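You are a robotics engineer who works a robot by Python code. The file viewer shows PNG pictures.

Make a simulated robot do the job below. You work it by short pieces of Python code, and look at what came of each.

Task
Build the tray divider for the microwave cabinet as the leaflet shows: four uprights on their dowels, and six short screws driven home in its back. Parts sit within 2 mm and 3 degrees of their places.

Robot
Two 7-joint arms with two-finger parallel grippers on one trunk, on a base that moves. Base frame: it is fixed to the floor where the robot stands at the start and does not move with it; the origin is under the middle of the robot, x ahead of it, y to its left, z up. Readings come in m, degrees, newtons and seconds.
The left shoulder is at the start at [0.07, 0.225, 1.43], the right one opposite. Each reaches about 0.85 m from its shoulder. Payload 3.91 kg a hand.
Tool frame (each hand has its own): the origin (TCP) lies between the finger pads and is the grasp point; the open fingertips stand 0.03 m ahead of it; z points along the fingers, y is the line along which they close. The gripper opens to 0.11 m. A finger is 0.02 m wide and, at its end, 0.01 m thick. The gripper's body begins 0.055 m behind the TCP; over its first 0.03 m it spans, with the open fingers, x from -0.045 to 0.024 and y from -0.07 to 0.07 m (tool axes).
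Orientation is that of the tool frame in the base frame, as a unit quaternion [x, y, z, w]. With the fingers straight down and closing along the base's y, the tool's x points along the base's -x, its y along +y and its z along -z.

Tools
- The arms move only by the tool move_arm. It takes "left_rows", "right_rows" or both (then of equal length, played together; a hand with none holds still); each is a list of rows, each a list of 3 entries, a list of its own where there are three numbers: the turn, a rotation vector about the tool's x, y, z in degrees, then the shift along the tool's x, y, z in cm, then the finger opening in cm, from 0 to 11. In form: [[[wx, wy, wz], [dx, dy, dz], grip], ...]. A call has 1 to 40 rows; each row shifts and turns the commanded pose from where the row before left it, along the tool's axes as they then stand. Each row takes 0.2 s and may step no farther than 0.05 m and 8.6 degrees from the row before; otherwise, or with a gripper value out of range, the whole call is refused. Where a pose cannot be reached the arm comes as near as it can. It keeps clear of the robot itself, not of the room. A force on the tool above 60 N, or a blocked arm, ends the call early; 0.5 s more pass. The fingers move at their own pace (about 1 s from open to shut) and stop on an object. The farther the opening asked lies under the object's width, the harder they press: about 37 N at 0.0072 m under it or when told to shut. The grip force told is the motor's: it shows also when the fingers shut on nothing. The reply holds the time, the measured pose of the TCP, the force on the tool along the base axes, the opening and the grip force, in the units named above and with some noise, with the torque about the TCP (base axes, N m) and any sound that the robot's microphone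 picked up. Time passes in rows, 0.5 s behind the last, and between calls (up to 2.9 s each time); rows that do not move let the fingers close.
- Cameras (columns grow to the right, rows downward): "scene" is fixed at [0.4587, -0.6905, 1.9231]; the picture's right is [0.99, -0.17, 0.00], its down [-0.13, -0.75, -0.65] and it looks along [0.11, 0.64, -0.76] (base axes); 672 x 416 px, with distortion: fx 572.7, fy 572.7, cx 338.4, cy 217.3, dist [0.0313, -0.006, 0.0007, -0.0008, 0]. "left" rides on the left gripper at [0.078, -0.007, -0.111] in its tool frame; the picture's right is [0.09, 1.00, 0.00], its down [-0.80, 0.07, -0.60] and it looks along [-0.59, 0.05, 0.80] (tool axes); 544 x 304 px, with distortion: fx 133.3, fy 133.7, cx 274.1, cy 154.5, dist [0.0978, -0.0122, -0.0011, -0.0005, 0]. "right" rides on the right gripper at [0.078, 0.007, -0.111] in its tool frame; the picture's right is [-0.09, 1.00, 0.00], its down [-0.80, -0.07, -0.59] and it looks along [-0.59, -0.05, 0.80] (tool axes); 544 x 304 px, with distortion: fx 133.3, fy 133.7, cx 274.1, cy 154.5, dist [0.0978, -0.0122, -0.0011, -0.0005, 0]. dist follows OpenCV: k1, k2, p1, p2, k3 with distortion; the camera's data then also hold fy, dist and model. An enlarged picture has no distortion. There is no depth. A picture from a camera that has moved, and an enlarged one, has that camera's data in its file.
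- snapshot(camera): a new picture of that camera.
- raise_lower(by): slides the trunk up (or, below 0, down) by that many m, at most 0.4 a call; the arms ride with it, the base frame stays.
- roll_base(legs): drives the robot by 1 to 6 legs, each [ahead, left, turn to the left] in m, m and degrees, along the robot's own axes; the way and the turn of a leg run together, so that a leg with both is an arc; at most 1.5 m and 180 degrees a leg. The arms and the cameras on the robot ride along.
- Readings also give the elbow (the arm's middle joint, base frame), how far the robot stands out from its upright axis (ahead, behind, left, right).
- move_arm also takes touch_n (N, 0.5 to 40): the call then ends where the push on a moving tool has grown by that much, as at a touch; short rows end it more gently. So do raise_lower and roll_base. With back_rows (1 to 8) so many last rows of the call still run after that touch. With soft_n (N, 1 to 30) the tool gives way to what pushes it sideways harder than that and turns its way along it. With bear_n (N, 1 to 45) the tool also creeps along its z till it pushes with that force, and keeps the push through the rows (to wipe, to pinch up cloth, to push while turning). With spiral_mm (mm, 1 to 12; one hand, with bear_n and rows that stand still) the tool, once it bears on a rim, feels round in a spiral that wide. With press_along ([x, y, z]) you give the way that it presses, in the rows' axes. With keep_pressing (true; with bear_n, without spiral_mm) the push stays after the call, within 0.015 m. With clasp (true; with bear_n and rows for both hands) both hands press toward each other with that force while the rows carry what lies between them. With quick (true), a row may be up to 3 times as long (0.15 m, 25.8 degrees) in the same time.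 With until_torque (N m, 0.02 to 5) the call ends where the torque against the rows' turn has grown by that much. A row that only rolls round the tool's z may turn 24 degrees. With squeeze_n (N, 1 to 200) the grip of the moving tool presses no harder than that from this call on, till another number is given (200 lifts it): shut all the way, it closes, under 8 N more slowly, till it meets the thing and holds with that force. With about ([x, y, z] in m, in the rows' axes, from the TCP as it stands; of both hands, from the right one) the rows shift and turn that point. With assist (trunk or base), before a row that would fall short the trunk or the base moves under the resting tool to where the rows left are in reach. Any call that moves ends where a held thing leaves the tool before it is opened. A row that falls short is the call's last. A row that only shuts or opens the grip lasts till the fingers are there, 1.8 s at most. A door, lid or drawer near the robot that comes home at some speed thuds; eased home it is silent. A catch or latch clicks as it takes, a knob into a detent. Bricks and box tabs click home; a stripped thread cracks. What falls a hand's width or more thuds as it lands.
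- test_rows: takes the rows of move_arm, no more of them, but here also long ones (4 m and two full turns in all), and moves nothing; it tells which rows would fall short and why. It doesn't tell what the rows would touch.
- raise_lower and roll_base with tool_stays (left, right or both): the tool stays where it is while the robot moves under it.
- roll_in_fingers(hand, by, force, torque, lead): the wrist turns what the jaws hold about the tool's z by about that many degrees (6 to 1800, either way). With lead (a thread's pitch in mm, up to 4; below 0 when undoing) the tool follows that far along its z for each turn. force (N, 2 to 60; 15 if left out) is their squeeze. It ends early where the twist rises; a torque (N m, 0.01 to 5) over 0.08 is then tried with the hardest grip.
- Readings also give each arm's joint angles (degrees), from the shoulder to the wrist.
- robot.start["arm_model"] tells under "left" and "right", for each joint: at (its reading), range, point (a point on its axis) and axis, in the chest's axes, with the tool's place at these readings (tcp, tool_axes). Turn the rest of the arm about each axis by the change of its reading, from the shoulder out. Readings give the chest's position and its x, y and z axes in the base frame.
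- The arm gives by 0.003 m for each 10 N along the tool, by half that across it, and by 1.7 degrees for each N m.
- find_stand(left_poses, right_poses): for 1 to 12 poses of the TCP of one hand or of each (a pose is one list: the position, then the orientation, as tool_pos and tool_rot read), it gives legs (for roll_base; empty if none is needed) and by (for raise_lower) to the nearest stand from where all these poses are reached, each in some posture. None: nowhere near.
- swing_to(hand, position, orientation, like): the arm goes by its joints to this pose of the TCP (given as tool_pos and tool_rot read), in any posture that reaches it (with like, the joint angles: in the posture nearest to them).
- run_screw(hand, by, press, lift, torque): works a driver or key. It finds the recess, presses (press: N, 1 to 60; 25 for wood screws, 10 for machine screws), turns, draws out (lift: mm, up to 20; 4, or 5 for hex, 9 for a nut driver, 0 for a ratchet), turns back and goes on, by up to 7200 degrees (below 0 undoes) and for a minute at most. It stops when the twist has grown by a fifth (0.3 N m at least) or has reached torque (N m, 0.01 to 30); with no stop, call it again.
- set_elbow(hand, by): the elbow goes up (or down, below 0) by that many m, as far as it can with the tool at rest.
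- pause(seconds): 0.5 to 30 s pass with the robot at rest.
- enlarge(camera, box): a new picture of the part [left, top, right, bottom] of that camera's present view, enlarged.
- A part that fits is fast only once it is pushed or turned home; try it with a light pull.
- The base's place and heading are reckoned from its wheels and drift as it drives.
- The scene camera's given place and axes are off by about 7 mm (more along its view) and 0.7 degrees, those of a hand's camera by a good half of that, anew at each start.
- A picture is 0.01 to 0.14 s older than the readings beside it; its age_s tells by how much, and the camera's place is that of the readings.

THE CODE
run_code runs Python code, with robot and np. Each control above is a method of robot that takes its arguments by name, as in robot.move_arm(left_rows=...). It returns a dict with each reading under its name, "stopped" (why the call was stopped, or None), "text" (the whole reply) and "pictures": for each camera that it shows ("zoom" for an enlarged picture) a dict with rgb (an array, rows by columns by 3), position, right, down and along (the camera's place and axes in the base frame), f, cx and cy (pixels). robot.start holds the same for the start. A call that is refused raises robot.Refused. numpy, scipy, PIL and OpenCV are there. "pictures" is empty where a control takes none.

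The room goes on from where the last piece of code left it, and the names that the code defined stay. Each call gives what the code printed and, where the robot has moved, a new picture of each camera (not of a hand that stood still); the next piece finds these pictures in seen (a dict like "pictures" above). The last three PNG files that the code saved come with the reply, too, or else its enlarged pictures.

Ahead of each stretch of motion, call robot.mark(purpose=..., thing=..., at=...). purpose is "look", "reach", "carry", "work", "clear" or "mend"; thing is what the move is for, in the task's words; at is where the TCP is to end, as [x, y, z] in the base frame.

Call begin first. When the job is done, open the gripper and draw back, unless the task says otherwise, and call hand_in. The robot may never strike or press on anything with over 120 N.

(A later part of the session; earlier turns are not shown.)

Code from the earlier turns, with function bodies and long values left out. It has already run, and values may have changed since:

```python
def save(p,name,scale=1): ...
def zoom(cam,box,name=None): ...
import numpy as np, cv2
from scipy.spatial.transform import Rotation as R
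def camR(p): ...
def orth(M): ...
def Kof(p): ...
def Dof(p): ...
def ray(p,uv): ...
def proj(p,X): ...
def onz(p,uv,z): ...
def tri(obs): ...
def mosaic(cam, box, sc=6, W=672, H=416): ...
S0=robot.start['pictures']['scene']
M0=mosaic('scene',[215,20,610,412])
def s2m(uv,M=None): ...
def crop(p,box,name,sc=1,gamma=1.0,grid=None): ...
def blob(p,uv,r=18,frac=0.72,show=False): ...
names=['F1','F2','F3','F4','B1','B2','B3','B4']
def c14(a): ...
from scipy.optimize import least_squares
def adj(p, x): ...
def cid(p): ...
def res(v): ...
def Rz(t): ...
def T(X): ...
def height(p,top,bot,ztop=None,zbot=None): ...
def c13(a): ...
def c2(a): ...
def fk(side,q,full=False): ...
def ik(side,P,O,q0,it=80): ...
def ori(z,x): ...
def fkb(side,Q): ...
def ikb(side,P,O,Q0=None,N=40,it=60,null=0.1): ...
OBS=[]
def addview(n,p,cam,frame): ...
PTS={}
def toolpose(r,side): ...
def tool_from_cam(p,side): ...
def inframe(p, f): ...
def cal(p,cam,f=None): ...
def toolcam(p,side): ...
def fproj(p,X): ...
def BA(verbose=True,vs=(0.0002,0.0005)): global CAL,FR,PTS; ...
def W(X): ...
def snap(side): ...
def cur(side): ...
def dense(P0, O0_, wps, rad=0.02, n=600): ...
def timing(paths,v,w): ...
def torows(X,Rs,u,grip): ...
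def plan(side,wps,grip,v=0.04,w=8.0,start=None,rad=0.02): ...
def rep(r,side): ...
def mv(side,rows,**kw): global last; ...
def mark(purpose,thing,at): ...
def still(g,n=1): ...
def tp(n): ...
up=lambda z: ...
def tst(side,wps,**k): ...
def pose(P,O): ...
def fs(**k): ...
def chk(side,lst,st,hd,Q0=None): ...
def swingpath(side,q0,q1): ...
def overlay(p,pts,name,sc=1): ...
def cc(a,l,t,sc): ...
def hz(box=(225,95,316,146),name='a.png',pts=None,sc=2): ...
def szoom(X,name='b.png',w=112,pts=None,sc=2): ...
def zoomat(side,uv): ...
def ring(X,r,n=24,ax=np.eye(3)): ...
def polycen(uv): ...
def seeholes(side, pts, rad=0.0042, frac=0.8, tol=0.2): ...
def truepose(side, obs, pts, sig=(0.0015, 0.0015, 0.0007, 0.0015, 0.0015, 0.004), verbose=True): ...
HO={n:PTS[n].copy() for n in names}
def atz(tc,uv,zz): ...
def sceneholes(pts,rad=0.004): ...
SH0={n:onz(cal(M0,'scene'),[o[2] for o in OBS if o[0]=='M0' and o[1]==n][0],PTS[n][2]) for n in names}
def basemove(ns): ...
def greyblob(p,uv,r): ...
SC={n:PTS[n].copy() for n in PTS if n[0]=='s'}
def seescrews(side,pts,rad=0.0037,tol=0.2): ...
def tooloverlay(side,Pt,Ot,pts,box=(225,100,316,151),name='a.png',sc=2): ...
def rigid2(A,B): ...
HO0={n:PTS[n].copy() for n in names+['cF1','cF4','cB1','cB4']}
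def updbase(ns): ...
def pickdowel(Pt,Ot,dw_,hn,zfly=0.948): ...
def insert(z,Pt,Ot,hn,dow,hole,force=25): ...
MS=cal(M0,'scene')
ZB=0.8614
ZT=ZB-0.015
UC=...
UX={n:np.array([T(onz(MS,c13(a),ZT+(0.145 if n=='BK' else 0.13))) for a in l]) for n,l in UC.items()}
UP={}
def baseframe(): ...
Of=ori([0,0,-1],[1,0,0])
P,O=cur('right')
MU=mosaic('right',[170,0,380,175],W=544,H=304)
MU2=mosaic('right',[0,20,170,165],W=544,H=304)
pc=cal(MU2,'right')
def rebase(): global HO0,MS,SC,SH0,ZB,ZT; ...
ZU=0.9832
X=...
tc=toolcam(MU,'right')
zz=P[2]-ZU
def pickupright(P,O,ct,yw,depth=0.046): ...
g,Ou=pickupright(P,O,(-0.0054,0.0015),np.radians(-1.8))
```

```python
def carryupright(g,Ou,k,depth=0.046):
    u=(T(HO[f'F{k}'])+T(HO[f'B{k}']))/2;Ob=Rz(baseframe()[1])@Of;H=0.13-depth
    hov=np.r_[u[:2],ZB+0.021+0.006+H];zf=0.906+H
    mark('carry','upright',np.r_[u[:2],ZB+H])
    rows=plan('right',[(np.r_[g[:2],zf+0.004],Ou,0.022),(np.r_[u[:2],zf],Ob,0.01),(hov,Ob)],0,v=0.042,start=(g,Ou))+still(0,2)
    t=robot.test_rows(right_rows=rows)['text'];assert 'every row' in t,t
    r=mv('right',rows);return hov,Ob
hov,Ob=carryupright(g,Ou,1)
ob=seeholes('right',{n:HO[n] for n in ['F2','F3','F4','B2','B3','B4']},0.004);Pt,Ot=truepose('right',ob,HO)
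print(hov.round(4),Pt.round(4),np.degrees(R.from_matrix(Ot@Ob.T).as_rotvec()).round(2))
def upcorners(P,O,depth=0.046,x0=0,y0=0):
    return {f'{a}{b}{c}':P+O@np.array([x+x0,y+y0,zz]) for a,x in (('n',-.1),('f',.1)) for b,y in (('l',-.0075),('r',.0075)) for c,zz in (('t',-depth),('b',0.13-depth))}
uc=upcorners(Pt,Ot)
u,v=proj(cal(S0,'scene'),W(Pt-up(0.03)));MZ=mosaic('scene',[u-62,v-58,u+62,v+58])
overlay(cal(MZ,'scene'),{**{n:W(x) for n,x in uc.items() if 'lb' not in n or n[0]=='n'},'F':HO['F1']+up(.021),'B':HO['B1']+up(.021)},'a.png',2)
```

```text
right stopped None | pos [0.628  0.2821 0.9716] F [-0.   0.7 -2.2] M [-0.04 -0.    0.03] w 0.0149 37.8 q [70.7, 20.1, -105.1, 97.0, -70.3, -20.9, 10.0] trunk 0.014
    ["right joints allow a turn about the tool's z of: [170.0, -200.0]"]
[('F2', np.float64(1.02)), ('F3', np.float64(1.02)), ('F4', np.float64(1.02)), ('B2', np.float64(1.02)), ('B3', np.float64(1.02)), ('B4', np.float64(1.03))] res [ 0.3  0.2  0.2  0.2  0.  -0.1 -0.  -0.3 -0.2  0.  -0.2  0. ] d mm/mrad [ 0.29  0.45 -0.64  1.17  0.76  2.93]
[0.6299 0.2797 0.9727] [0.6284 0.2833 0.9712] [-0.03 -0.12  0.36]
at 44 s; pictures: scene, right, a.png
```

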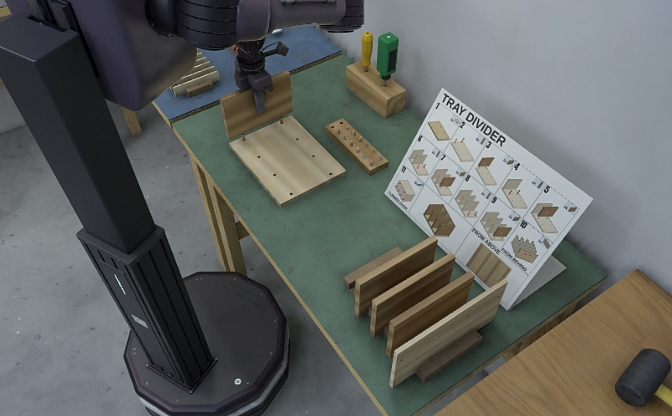

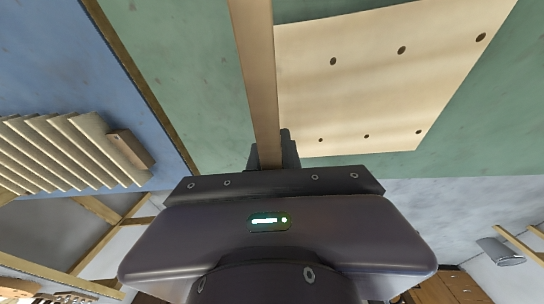

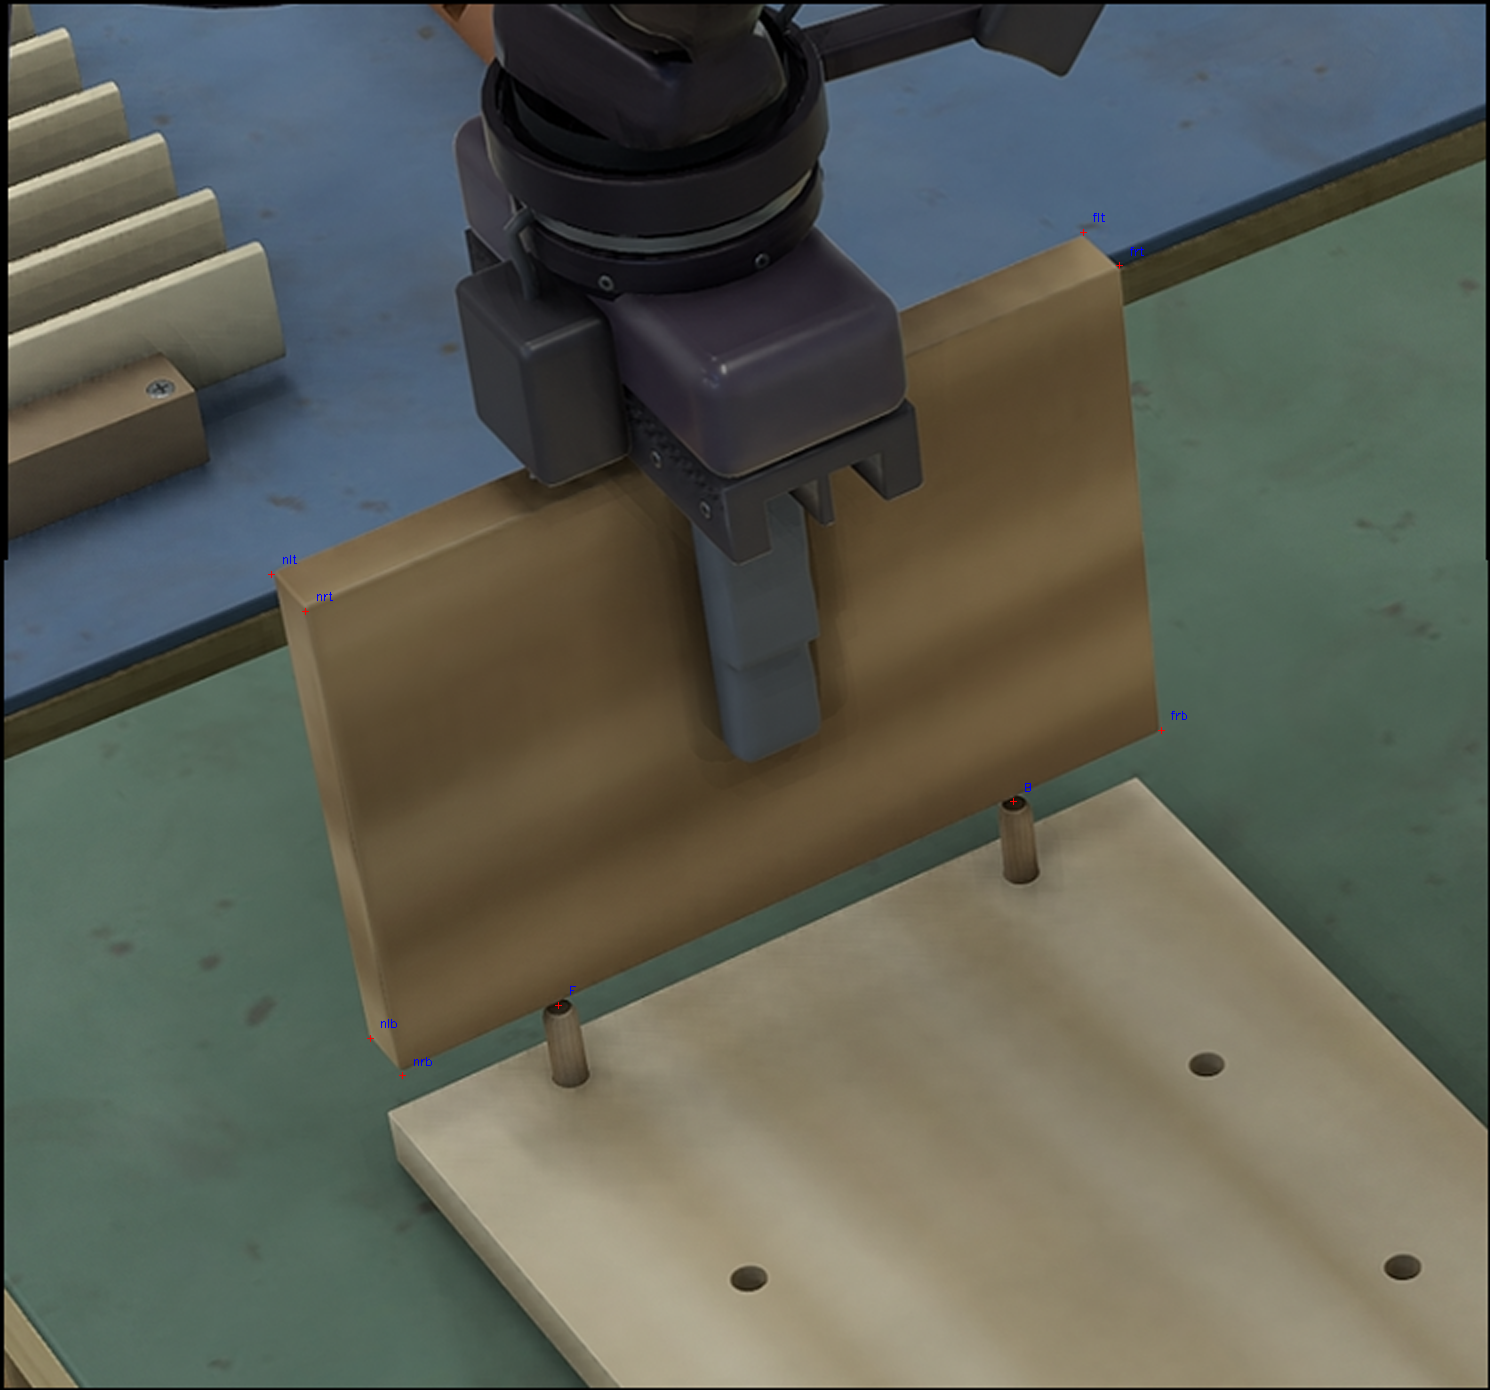

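```python
from scipy.ndimage import map_coordinates, gaussian_filter
def edgeoff(p,A,B,t0=0.1,t1=0.9,n=25,rng=6,sig=0.8):
    # measured image points on the edge near the projection of A-B (base frame)
    im=gaussian_filter(p['rgb'].astype(np.float32),(sig,sig,0))
    ts=np.linspace(t0,t1,n);X=A+ts[:,None]*(B-A);uv=fproj(p,X);d=uv[-1]-uv[0];d/=np.linalg.norm(d);nr=np.array([-d[1],d[0]])
    ss=np.arange(-rng,rng+.01,0.25);out=[]
    for t,q in zip(ts,uv):
        if not(rng+3<q[0]<im.shape[1]-rng-3 and rng+3<q[1]<im.shape[0]-rng-3): continue
        pr=np.mean([np.array([map_coordinates(im[...,c],[q[1]+ss*nr[1]+k*d[1],q[0]+ss*nr[0]+k*d[0]],order=1) for c in range(3)]) for k in (-2,-1,0,1,2)],0)
        gr=gaussian_filter(np.linalg.norm(np.gradient(pr,axis=1),axis=0),2);i=gr.argmax()
        if 0<i<len(ss)-1 and gr[i]>0.5: out.append((t,q+ss[i]*nr,ss[i]))
    return out,nr
def fitupright(Pt,Ot,MZ,depth=0.046,edges=(('frt','frb',.08,.95),('nlt','nlb',.05,.95),('nrb','frb',.3,.7),('nlt','flt',.03,.25),('nlt','flt',.85,.97))):
    pc=cal(MZ,'scene');uc=upcorners(Pt,Ot,depth);ms=[]
    for a,b,t0,t1 in edges:
        o,nr=edgeoff(pc,W(uc[a]),W(uc[b]),t0,t1);ms.append((a,b,o,nr));print(a,b,len(o),np.round([np.median([k[2] for k in o[:len(o)//2]]),np.median([k[2] for k in o[len(o)//2:]])],2) if len(o)>3 else '',end=' | ')
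    def res(x):
        O=Ot@R.from_rotvec([0,x[2],0]).as_matrix();P=Pt+Ot@np.array([x[0],0,x[1]]);c=upcorners(P,O,depth);cen=np.mean(list(c.values()),0);r=[]
        c={k:v-O[:,0]*np.sign((v-cen)@O[:,0])*x[3]-O[:,2]*np.sign((v-cen)@O[:,2])*x[4] for k,v in c.items()}
        for a,b,o,nr in ms:
            for t,q,_ in o: r.append((fproj(pc,W(c[a]+t*(c[b]-c[a]))[None])[0]-q)@nr)
        return np.array(r)
    so=least_squares(res,np.zeros(5),x_scale=1e-3,loss='soft_l1',f_scale=0.5);x=so.x
    xb=x[0]+x[2]*(0.13-depth)
    print('\nin hand: x,z mm',(x[:2]*1000).round(2),'pitch deg',np.degrees(x[2]).round(2),'shrink',(x[3:]*1000).round(2),'bottom x',round(xb*1000,2),'rms',np.sqrt((so.fun**2).mean()).round(2))
    return x
xin=fitupright(Pt,Ot,MZ)
# side offset and yaw of the upright in the hand, from the hand camera
def sidefit(depth=0.046):
    MH=mosaic('right',[215,0,300,170],W=544,H=304);tc=toolcam(MH,'right');ys=[]
    for y in (-.0075,.0075):
        o,nr=edgeoff(tc,np.array([0.088,y,-depth]),np.array([0.035,y,-depth]),0,1,rng=14)
        X=np.array([atz(tc,q,-depth) for t,q,_ in o]);k=np.polyfit(X[:,0],X[:,1],1);ys.append(k);print('edge',len(o),'y0 mm',round(k[1]*1000,2),'deg',np.degrees(k[0]).round(2),end=' | ')
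    print();return np.mean(ys,0)
kk=sidefit();print(kk)
```

```text
frt frb 25 [0.5  0.75] | nlt nlb 25 [-0.75 -0.25] | nrb frb 25 [-1.25 -0.75] | nlt flt 25 [-0.5  -0.25] | nlt flt 25 [1.5 1.5] | 
in hand: x,z mm [ 0.06 -0.2 ] pitch deg -0.36 shrink [0.2  0.46] bottom x -0.47 rms 0.16
edge 25 y0 mm -7.4 deg 0.25 | edge 25 y0 mm 7.55 deg 0.08 | 
[0.00288261 0.00007537]
at 44 s; pictures: 371_zoom.png, 372_zoom.png, 373_zoom.png
```

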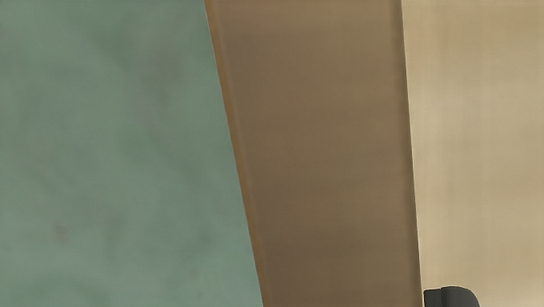

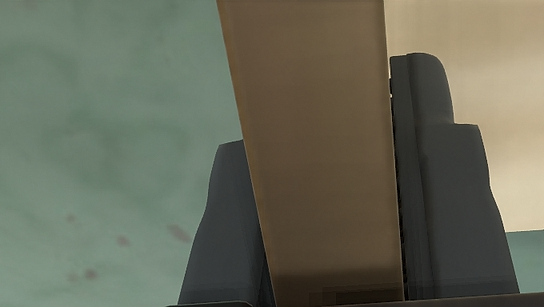

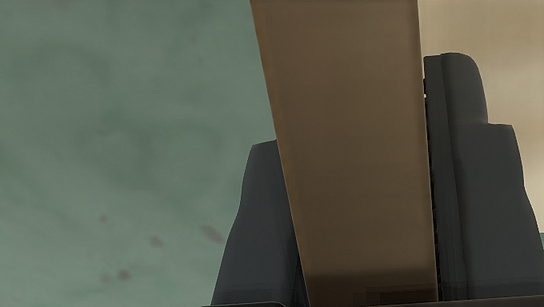

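```python
def inhand(xin,kk,depth=0.046):
    Rin=R.from_rotvec([0,xin[2],kk[0]]).as_matrix();bot=np.array([xin[0],kk[1],xin[1]])+Rin@np.array([0,0,0.13-depth-xin[4]])
    return Rin,bot
def uperr(Pt,Ot,k,Rin,bot):
    B=Pt+Ot@bot;ax=Ot@Rin[:,0]
    for n,sg in (('F',-1),('B',1)): print(n,'hole minus dowel top',((B+sg*0.06*ax-T(HO[f'{n}{k}'])-up(0.021))*1000).round(2),end=' ')
    print('tilt',np.degrees((Ot@Rin)[:2,2]).round(2))
def upgoal(k,Rin,bot,zb):
    u=(T(HO[f'F{k}'])+T(HO[f'B{k}']))/2;Og=Rz(baseframe()[1])@Of@Rin.T
    return np.r_[u[:2],zb]-Og@bot,Og
Rin,bot=inhand(xin,kk);uperr(Pt,Ot,1,Rin,bot)
Pg,Og=upgoal(1,Rin,bot,ZB+0.021+0.002)
r=mv('right',plan('right',[(Pg,Og)],0,v=0.004,start=(Pt,Ot)))
vis=['F2','F3','F4','B2','B3','B4']
ob=seeholes('right',{n:HO[n] for n in vis},0.004);Pt,Ot=truepose('right',ob,HO);uperr(Pt,Ot,1,Rin,bot)
zs=szoom(np.r_[Pt[:2],0.885],w=112)
```

```text
F hole minus dowel top [-1.84  3.22  5.43] B hole minus dowel top [-1.77  3.66  4.91] tilt [-0.24 -0.02]
right stopped None | pos [0.6299 0.2791 0.9679] F [ 0.2 -0.8 -2.6] M [0.02 0.01 0.07] w 0.0149 37.1 q [70.3, 20.7, -105.5, 96.8, -69.6, -21.2, 9.3] trunk 0.014
    ["right joints allow a turn about the tool's z of: [170.0, -200.0]"]
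[('F2', np.float64(1.03)), ('F3', np.float64(1.02)), ('F4', np.float64(1.02)), ('B2', np.float64(1.02)), ('B3', np.float64(1.02)), ('B4', np.float64(1.03))] res [ 0.2  0.1  0.1  0.2 -0.1 -0.1  0.  -0.3 -0.4  0.3  0.1 -0.1] d mm/mrad [-0.71  0.45 -0.21  0.3   0.38  1.31]
F hole minus dowel top [-0.27 -0.46  1.04] B hole minus dowel top [-0.2  -0.07  0.49] tilt [-0.25 -0.03]
at 45 s; pictures: scene, right, b.png
```

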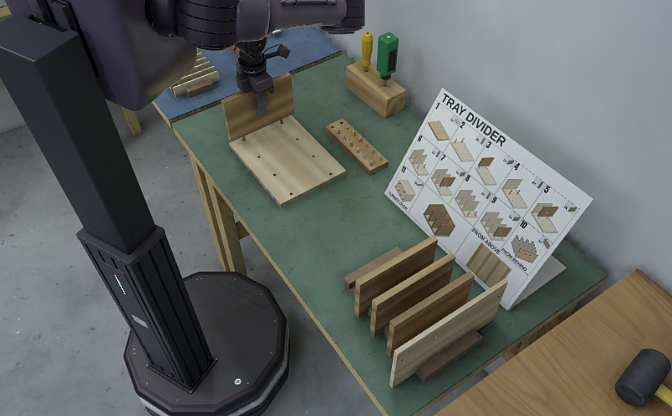

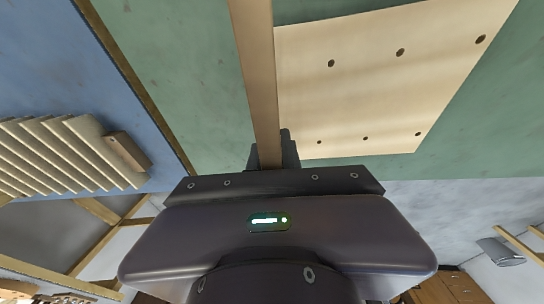

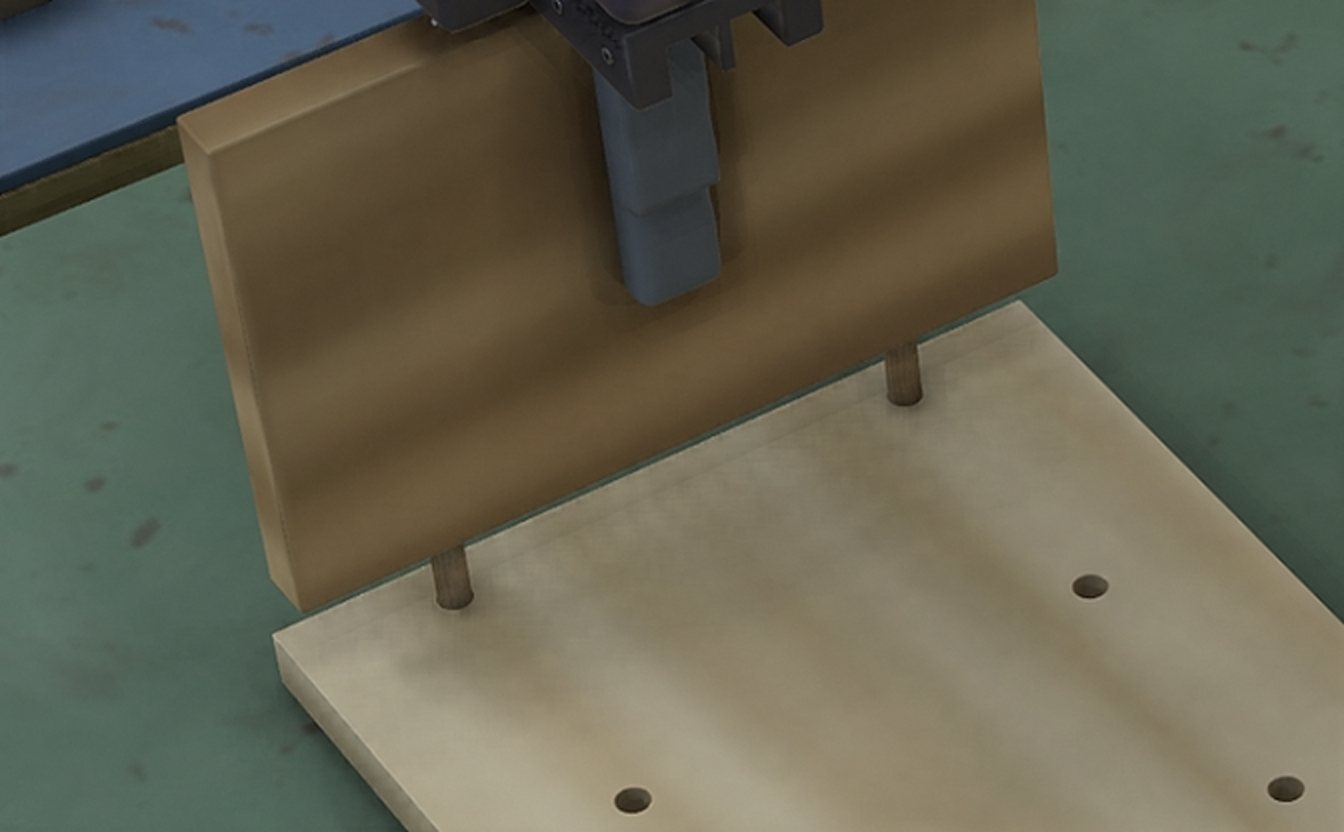

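```python
mark('work','upright',np.r_[Pt[:2],ZB+0.084])
rows=[[[0,0,0],[0.02,-0.025,0.15],0]]+[[[0,0,0],[0,0,0.15],0]]*2+[[[0,0,0],[0,0,0.25],0]]*12
r=mv('right',rows,touch_n=22)
updbase(vis)
ob=seeholes('right',{n:HO[n] for n in vis},0.004);Pt,Ot=truepose('right',ob,HO);uperr(Pt,Ot,1,Rin,bot)
zs=szoom(np.r_[Pt[:2],0.885],w=112)
```

```text
right stopped stopped in row 10 (right hand): the force on the tool changed by as much as was asked; the commanded pose now lies on the row's line, as far along as the tool got | pos [0.6304 0.2789 0.9588] F [-1.   0.2 -3.3] M [ 0.07  0.03 -0.09] w 0.0149 36.8 q [69.9, 20.3, -106.6, 95.5, -67.9, -21.2, 8.4] trunk 0.014
    ["right joints allow a turn about the tool's z of: [170.0, -200.0]", "stopped in row 10 (right hand): the force on the tool changed by as much as was asked; the commanded pose now lies on the row's line, as far along as the tool got"]
base yaw 0.07 res {'F2': np.float64(0.25), 'F3': np.float64(0.17), 'F4': np.float64(0.18), 'B2': np.float64(0.18), 'B3': np.float64(0.17), 'B4': np.float64(0.21)} shift F1,B4 [-0.07 -0.77  0.  ] [ 0.25 -0.62  0.  ]
[('F2', np.float64(1.02)), ('F3', np.float64(1.01)), ('F4', np.float64(1.01)), ('B2', np.float64(1.02)), ('B3', np.float64(1.02)), ('B4', np.float64(1.02))] res [ 0.2 -0.1  0.1  0.1 -0.   0.  -0.2 -0.2 -0.1  0.2  0.1 -0. ] d mm/mrad [ 0.39 -0.09  0.02 -0.18  0.11  1.56]
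F hole minus dowel top [ 0.09  0.11 -6.8 ] B hole minus dowel top [ 0.15  0.01 -7.43] tilt [-0.29  0.09]
at 47 s; pictures: scene, right, b.png
```

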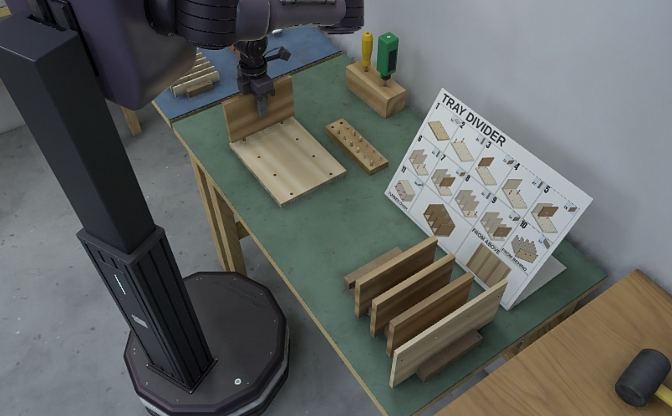

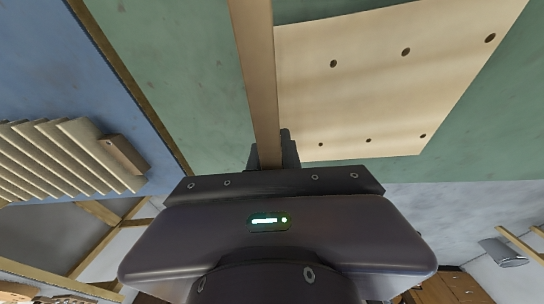

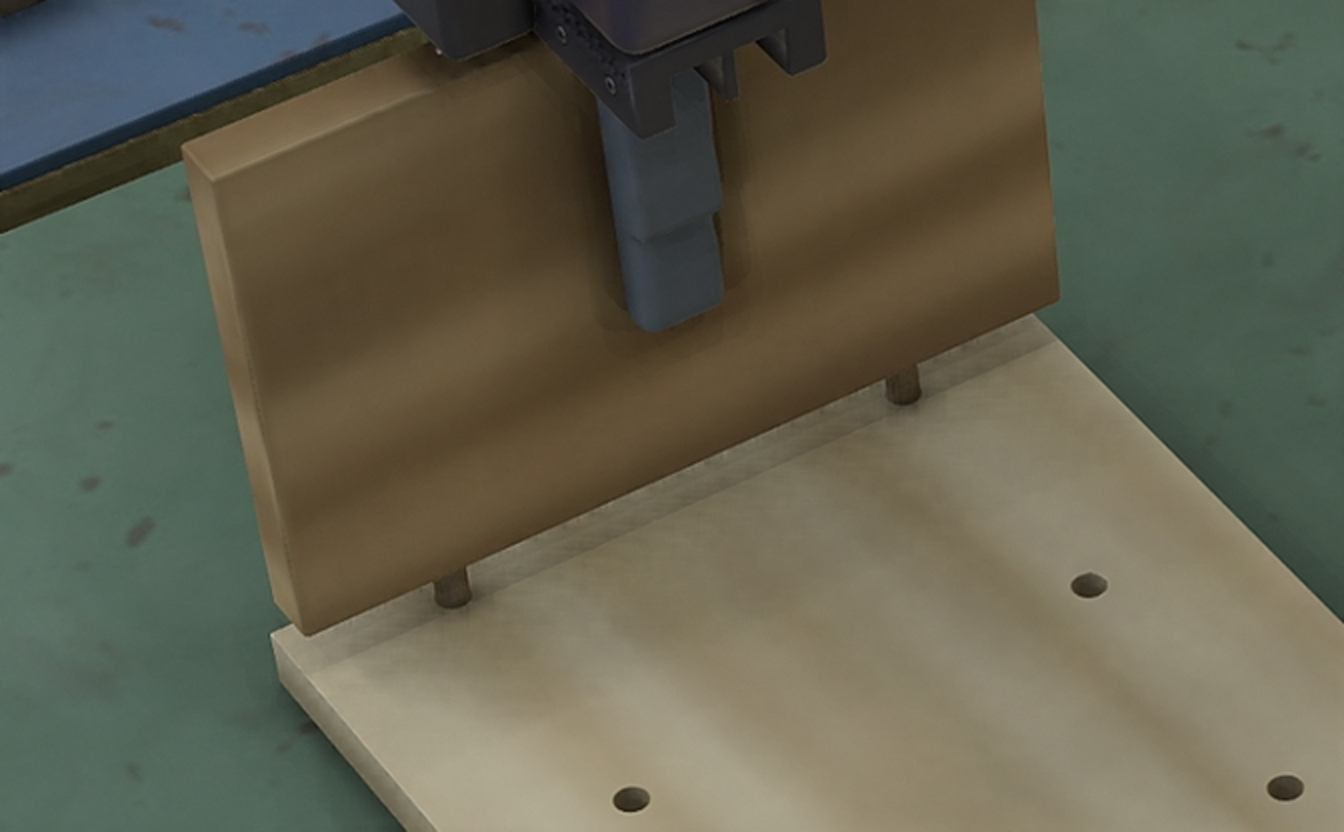

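```python
r=mv('right',still(0,9),bear_n=45)
ob=seeholes('right',{n:HO[n] for n in vis},0.004);Pt,Ot=truepose('right',ob,HO);uperr(Pt,Ot,1,Rin,bot)
zs=szoom(np.r_[Pt[:2],0.885],w=112)
```

```text
right stopped None | pos [0.631  0.2786 0.9501] F [-1.5 -4.6 40.9] M [-0.18  0.06 -0.15] w 0.0149 36.3 q [68.8, 19.5, -107.1, 93.1, -66.6, -21.7, 6.7] trunk 0.014
    ["right joints allow a turn about the tool's z of: [180.0, -200.0]"]
[('F2', np.float64(1.02)), ('F3', np.float64(1.01)), ('F4', np.float64(1.01)), ('B2', np.float64(1.02)), ('B3', np.float64(1.02)), ('B4', np.float64(1.02))] res [ 0.3  0.   0.1  0.  -0.2 -0.2 -0.1 -0.2 -0.2  0.1  0.1  0.1] d mm/mrad [ 1.17 -0.54 -0.29  0.16 -0.22  0.04]
F hole minus dowel top [  0.52   0.12 -17.27] B hole minus dowel top [  0.59  -0.04 -17.22] tilt [0.04 0.02]
at 49 s; pictures: scene, right, b.png
```

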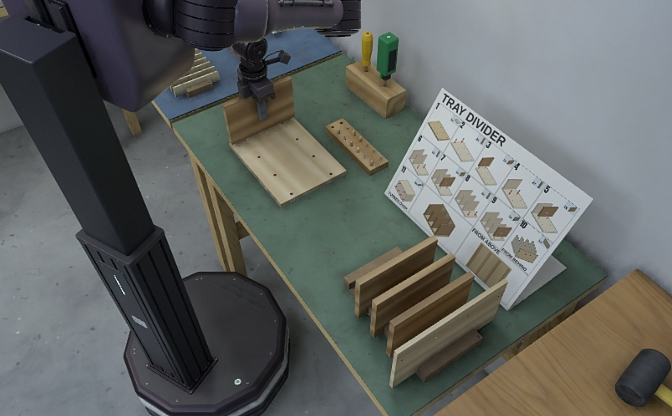

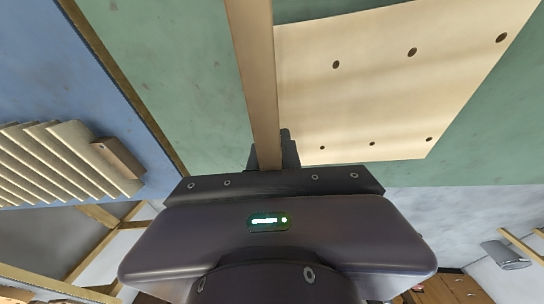

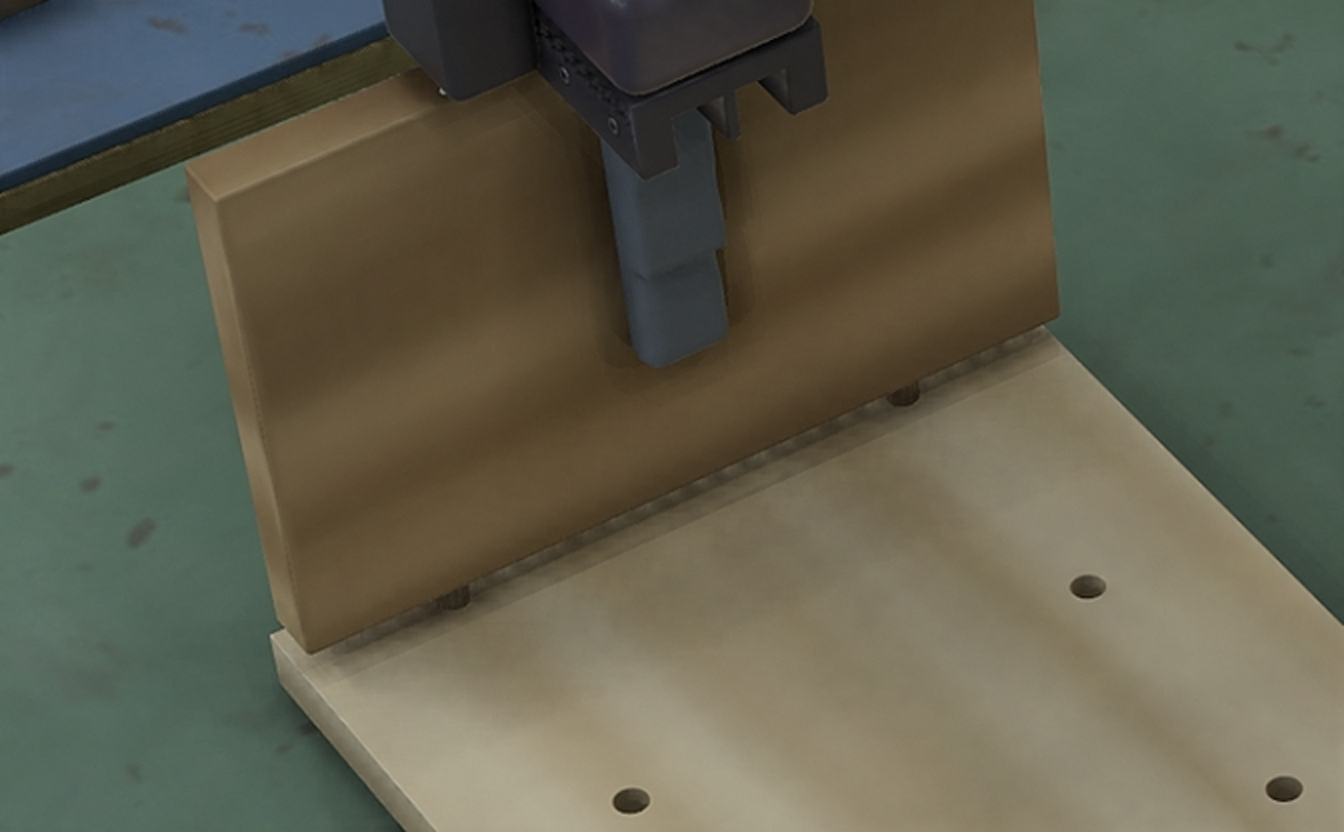

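```python
def gapnow(k,Pt=None):
    # height of the upright's lower right edge over the base, from the scene camera
    F,B=T(HO[f'F{k}']),T(HO[f'B{k}']);ax=(B-F)/np.linalg.norm(B-F);sd=np.array([ax[1],-ax[0],0]);u=(F+B)/2
    uu,vv=proj(cal(S0,'scene'),W(u+up(0.01)));z=robot.enlarge(camera='scene',box=[uu-56,vv-34.67,uu+56,vv+34.67])['pictures']['zoom']
    pts={f'{e}{h_}':W(u+sg*0.1*ax+sd*0.0075+up(h_/1000)) for e,sg in (('n',-1),('f',1)) for h_ in (0,5,10)}
    overlay(cal(z,'scene'),pts,'b.png',2.4);return z
r=mv('right',[[[0,0,0],[0,0,0.15],0]]*4+still(0,3))
ob=seeholes('right',{n:HO[n] for n in vis},0.004);Pt,Ot=truepose('right',ob,HO);uperr(Pt,Ot,1,Rin,bot)
zs=gapnow(1)
```

```text
right stopped None | pos [0.631  0.2784 0.9486] F [-1.1 -7.5 49.7] M [-0.27  0.11 -0.15] w 0.0149 37.0 q [68.6, 19.3, -107.1, 92.6, -66.4, -21.6, 6.4] trunk 0.014
    ["right joints allow a turn about the tool's z of: [180.0, -200.0]"]
[('F2', np.float64(1.02)), ('F3', np.float64(1.02)), ('F4', np.float64(1.02)), ('B2', np.float64(1.03)), ('B3', np.float64(1.02)), ('B4', np.float64(1.03))] res [ 0.3  0.1  0.2  0.2 -0.  -0.  -0.  -0.3 -0.2  0.2 -0.1 -0.1] d mm/mrad [-0.22 -0.7  -0.29  0.47  0.64  0.98]
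F hole minus dowel top [  0.44   0.14 -18.91] B hole minus dowel top [  0.5   0.  -18.8] tilt [ 0.06 -0.  ]
at 51 s; pictures: scene, b.png
```

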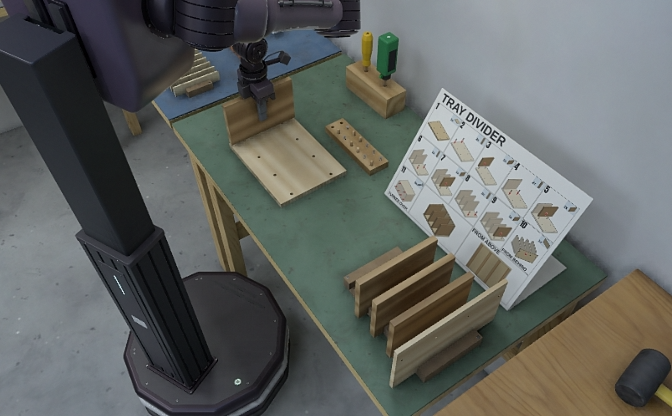

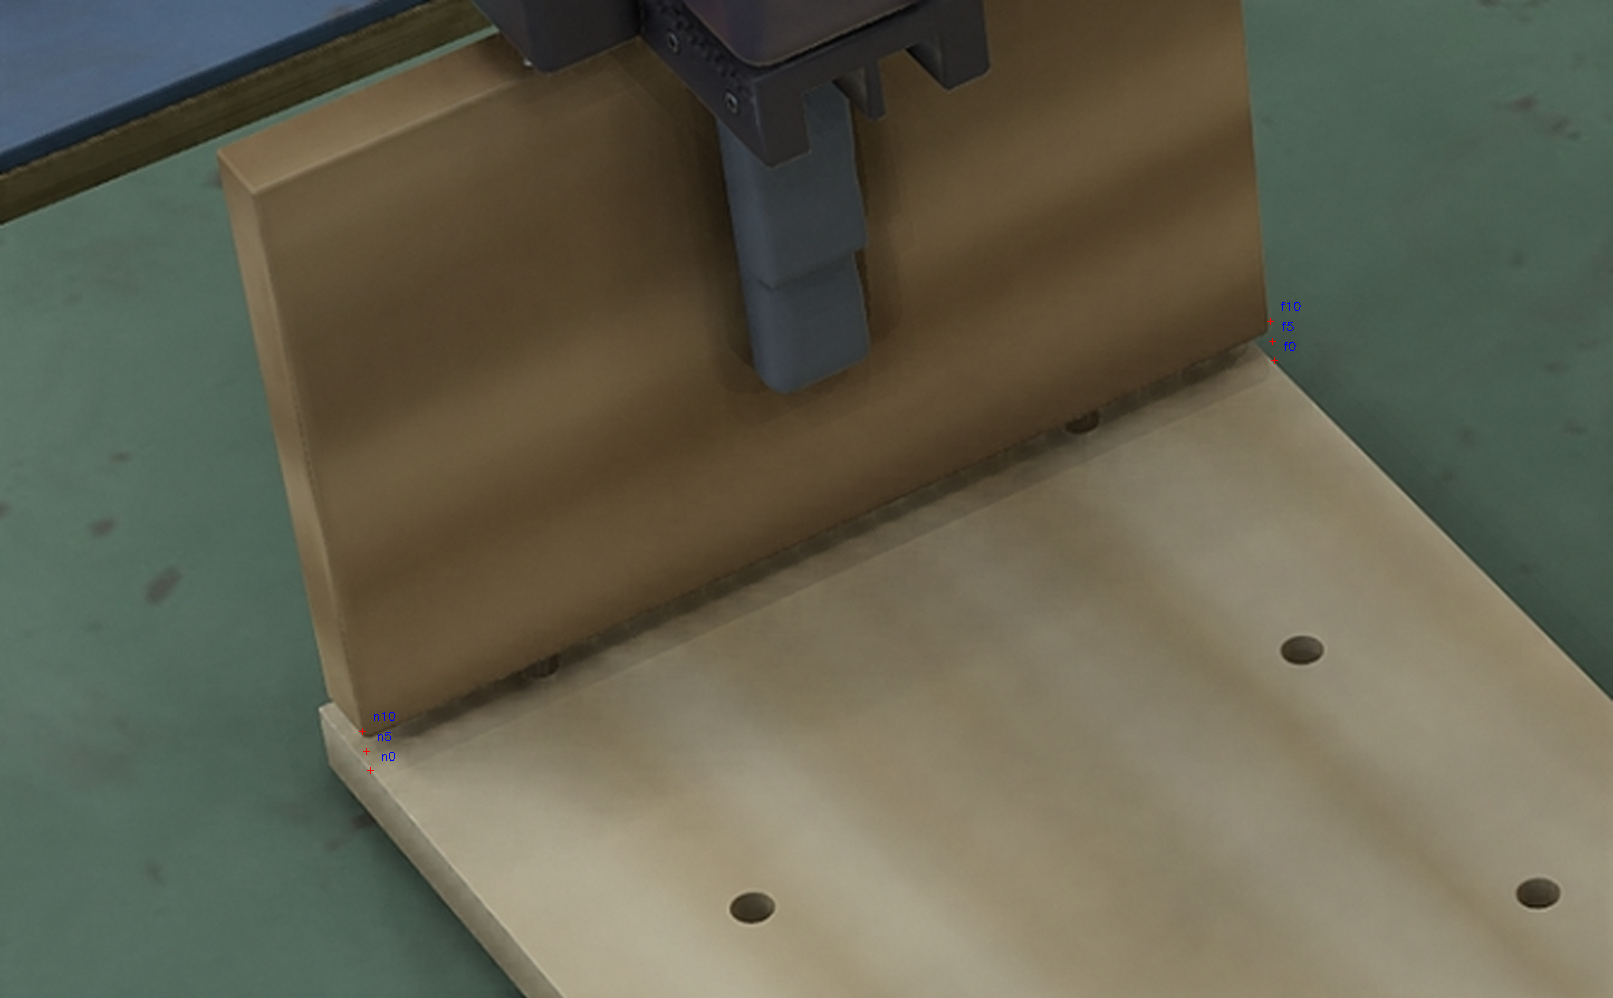

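```python
r=mv('right',[[[0,0,0],[-0.01,0.06,0.05],0],[[0,0,0],[-0.01,0.06,0.05],0]]+still(0,3))
ob=seeholes('right',{n:HO[n] for n in vis},0.004);Pt,Ot=truepose('right',ob,HO);uperr(Pt,Ot,1,Rin,bot)
zs=gapnow(1)
```

```text
right stopped None | pos [0.631  0.2784 0.9481] F [-1.5 -7.  50.8] M [-0.25  0.14 -0.13] w 0.0149 37.0 q [68.5, 19.3, -107.2, 92.5, -66.4, -21.6, 6.3] trunk 0.014
    ["right joints allow a turn about the tool's z of: [180.0, -200.0]"]
[('F2', np.float64(1.02)), ('F3', np.float64(1.02)), ('F4', np.float64(1.02)), ('B2', np.float64(1.03)), ('B3', np.float64(1.02)), ('B4', np.float64(1.03))] res [ 0.3  0.1  0.3  0.  -0.   0.  -0.1 -0.3 -0.1  0.2 -0.1  0. ] d mm/mrad [-0.23 -0.72 -0.3   0.4   0.59  0.94]
F hole minus dowel top [  0.43   0.11 -19.43] B hole minus dowel top [  0.5   -0.04 -19.31] tilt [ 0.07 -0.01]
at 52 s; pictures: scene, b.png
```

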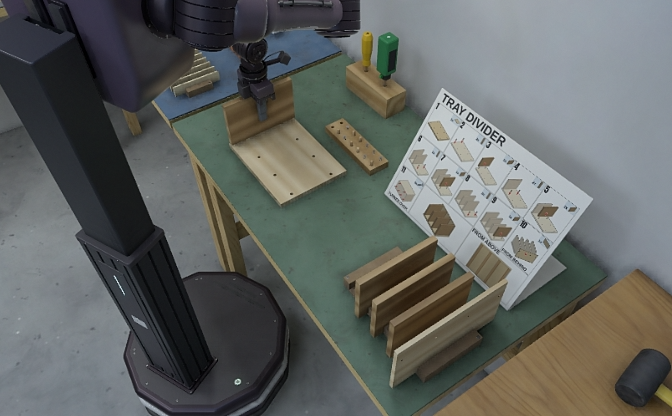

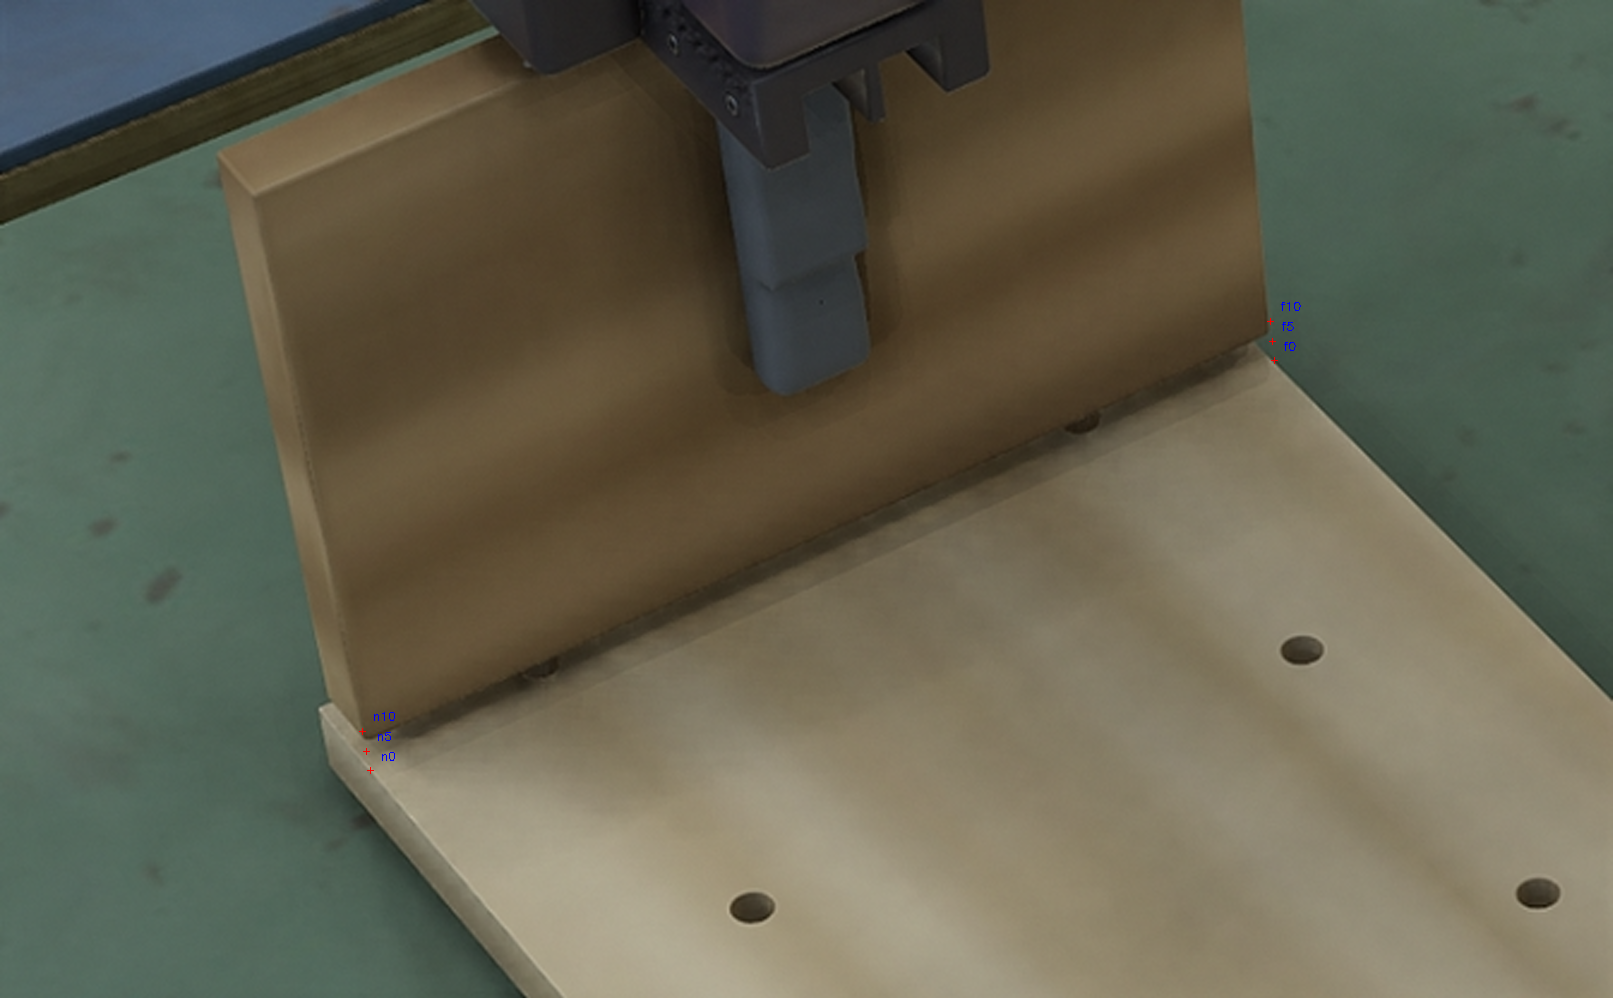

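```python
def state(k=1):
    global Pt,Ot
    ob=seeholes('right',{n:HO[n] for n in vis},0.004);Pt,Ot=truepose('right',ob,HO,verbose=False);uperr(Pt,Ot,k,Rin,bot)
r=mv('right',[[[0,0,0],[0,0.15,0],0]]*2+still(0,3));state()
r=mv('right',[[[0,0.7,0],[0,0,0],0]]*3+still(0,3),about=[0,0,0.079]);state()
zs=gapnow(1)
```

```text
right stopped None | pos [0.631  0.2781 0.9481] F [-1.5 -0.6 51.7] M [-0.37  0.14 -0.14] w 0.0149 37.0 q [68.5, 19.8, -107.2, 93.0, -66.1, -21.8, 6.3] trunk 0.014
    ["right joints allow a turn about the tool's z of: [180.0, -200.0]"]
F hole minus dowel top [  0.43   0.08 -19.59] B hole minus dowel top [  0.49  -0.13 -19.45] tilt [0.08 0.12]
right stopped None | pos [0.6304 0.279  0.9458] F [ 7.6  0.9 47.5] M [-0.36  1.19  0.02] w 0.0149 37.4 q [68.4, 19.7, -107.3, 93.6, -66.2, -22.7, 7.0] trunk 0.014
    ["right joints allow a turn about the tool's z of: [180.0, -200.0]"]
F hole minus dowel top [  0.44   0.2  -20.16] B hole minus dowel top [  0.5   -0.09 -19.14] tilt [0.5  0.25]
at 54 s; pictures: scene, b.png
```

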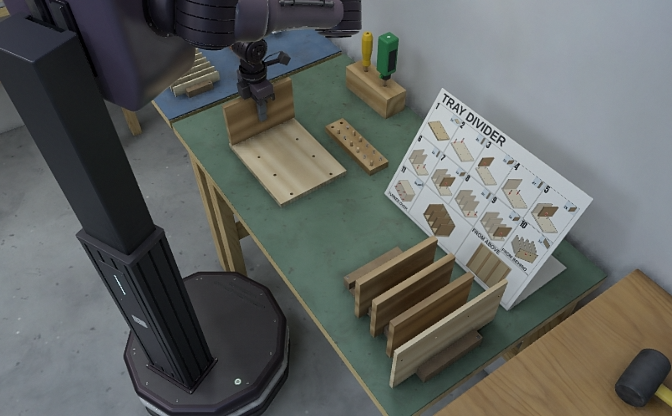

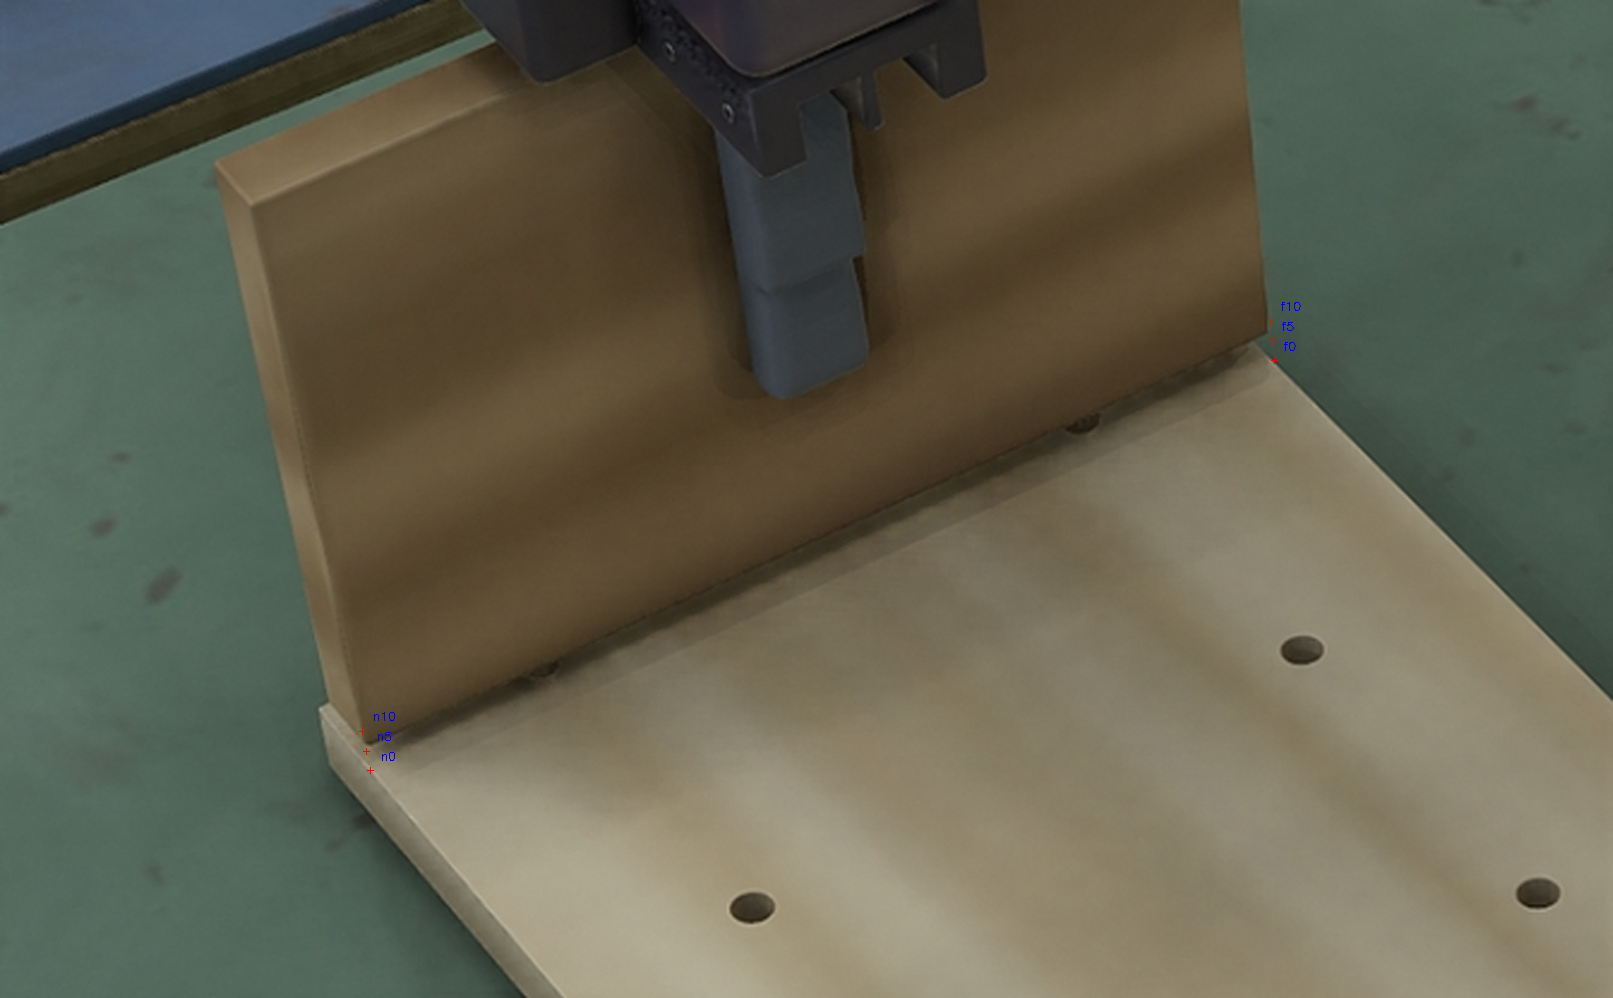

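```python
def rock(angs,a0=0,step=1.8,hold=1):
    rows=[];a=a0
    for t in angs:
        n=max(1,int(np.ceil(abs(t-a)/step)));rows+=[[[0,(t-a)/n,0],[0,0,0],0]]*n+still(0,hold);a=t
    return rows
r=mv('right',rock([-3.5,3.5,-3.5,0],2.1)+still(0,1),about=[0,0,0.079],bear_n=45);state()
zs=gapnow(1)
```

```text
right stopped None | pos [0.6317 0.2783 0.9438] F [-0.   1.1 43.1] M [-0.21  0.37 -0.05] w 0.0149 36.7 q [67.9, 20.0, -106.8, 92.4, -65.9, -21.4, 5.3] trunk 0.014
    ["right joints allow a turn about the tool's z of: [180.0, -200.0]"]
F hole minus dowel top [ -0.31   0.12 -22.03] B hole minus dowel top [ -0.25  -0.03 -23.43] tilt [-0.66  0.17]
at 58 s; pictures: scene, b.png
```

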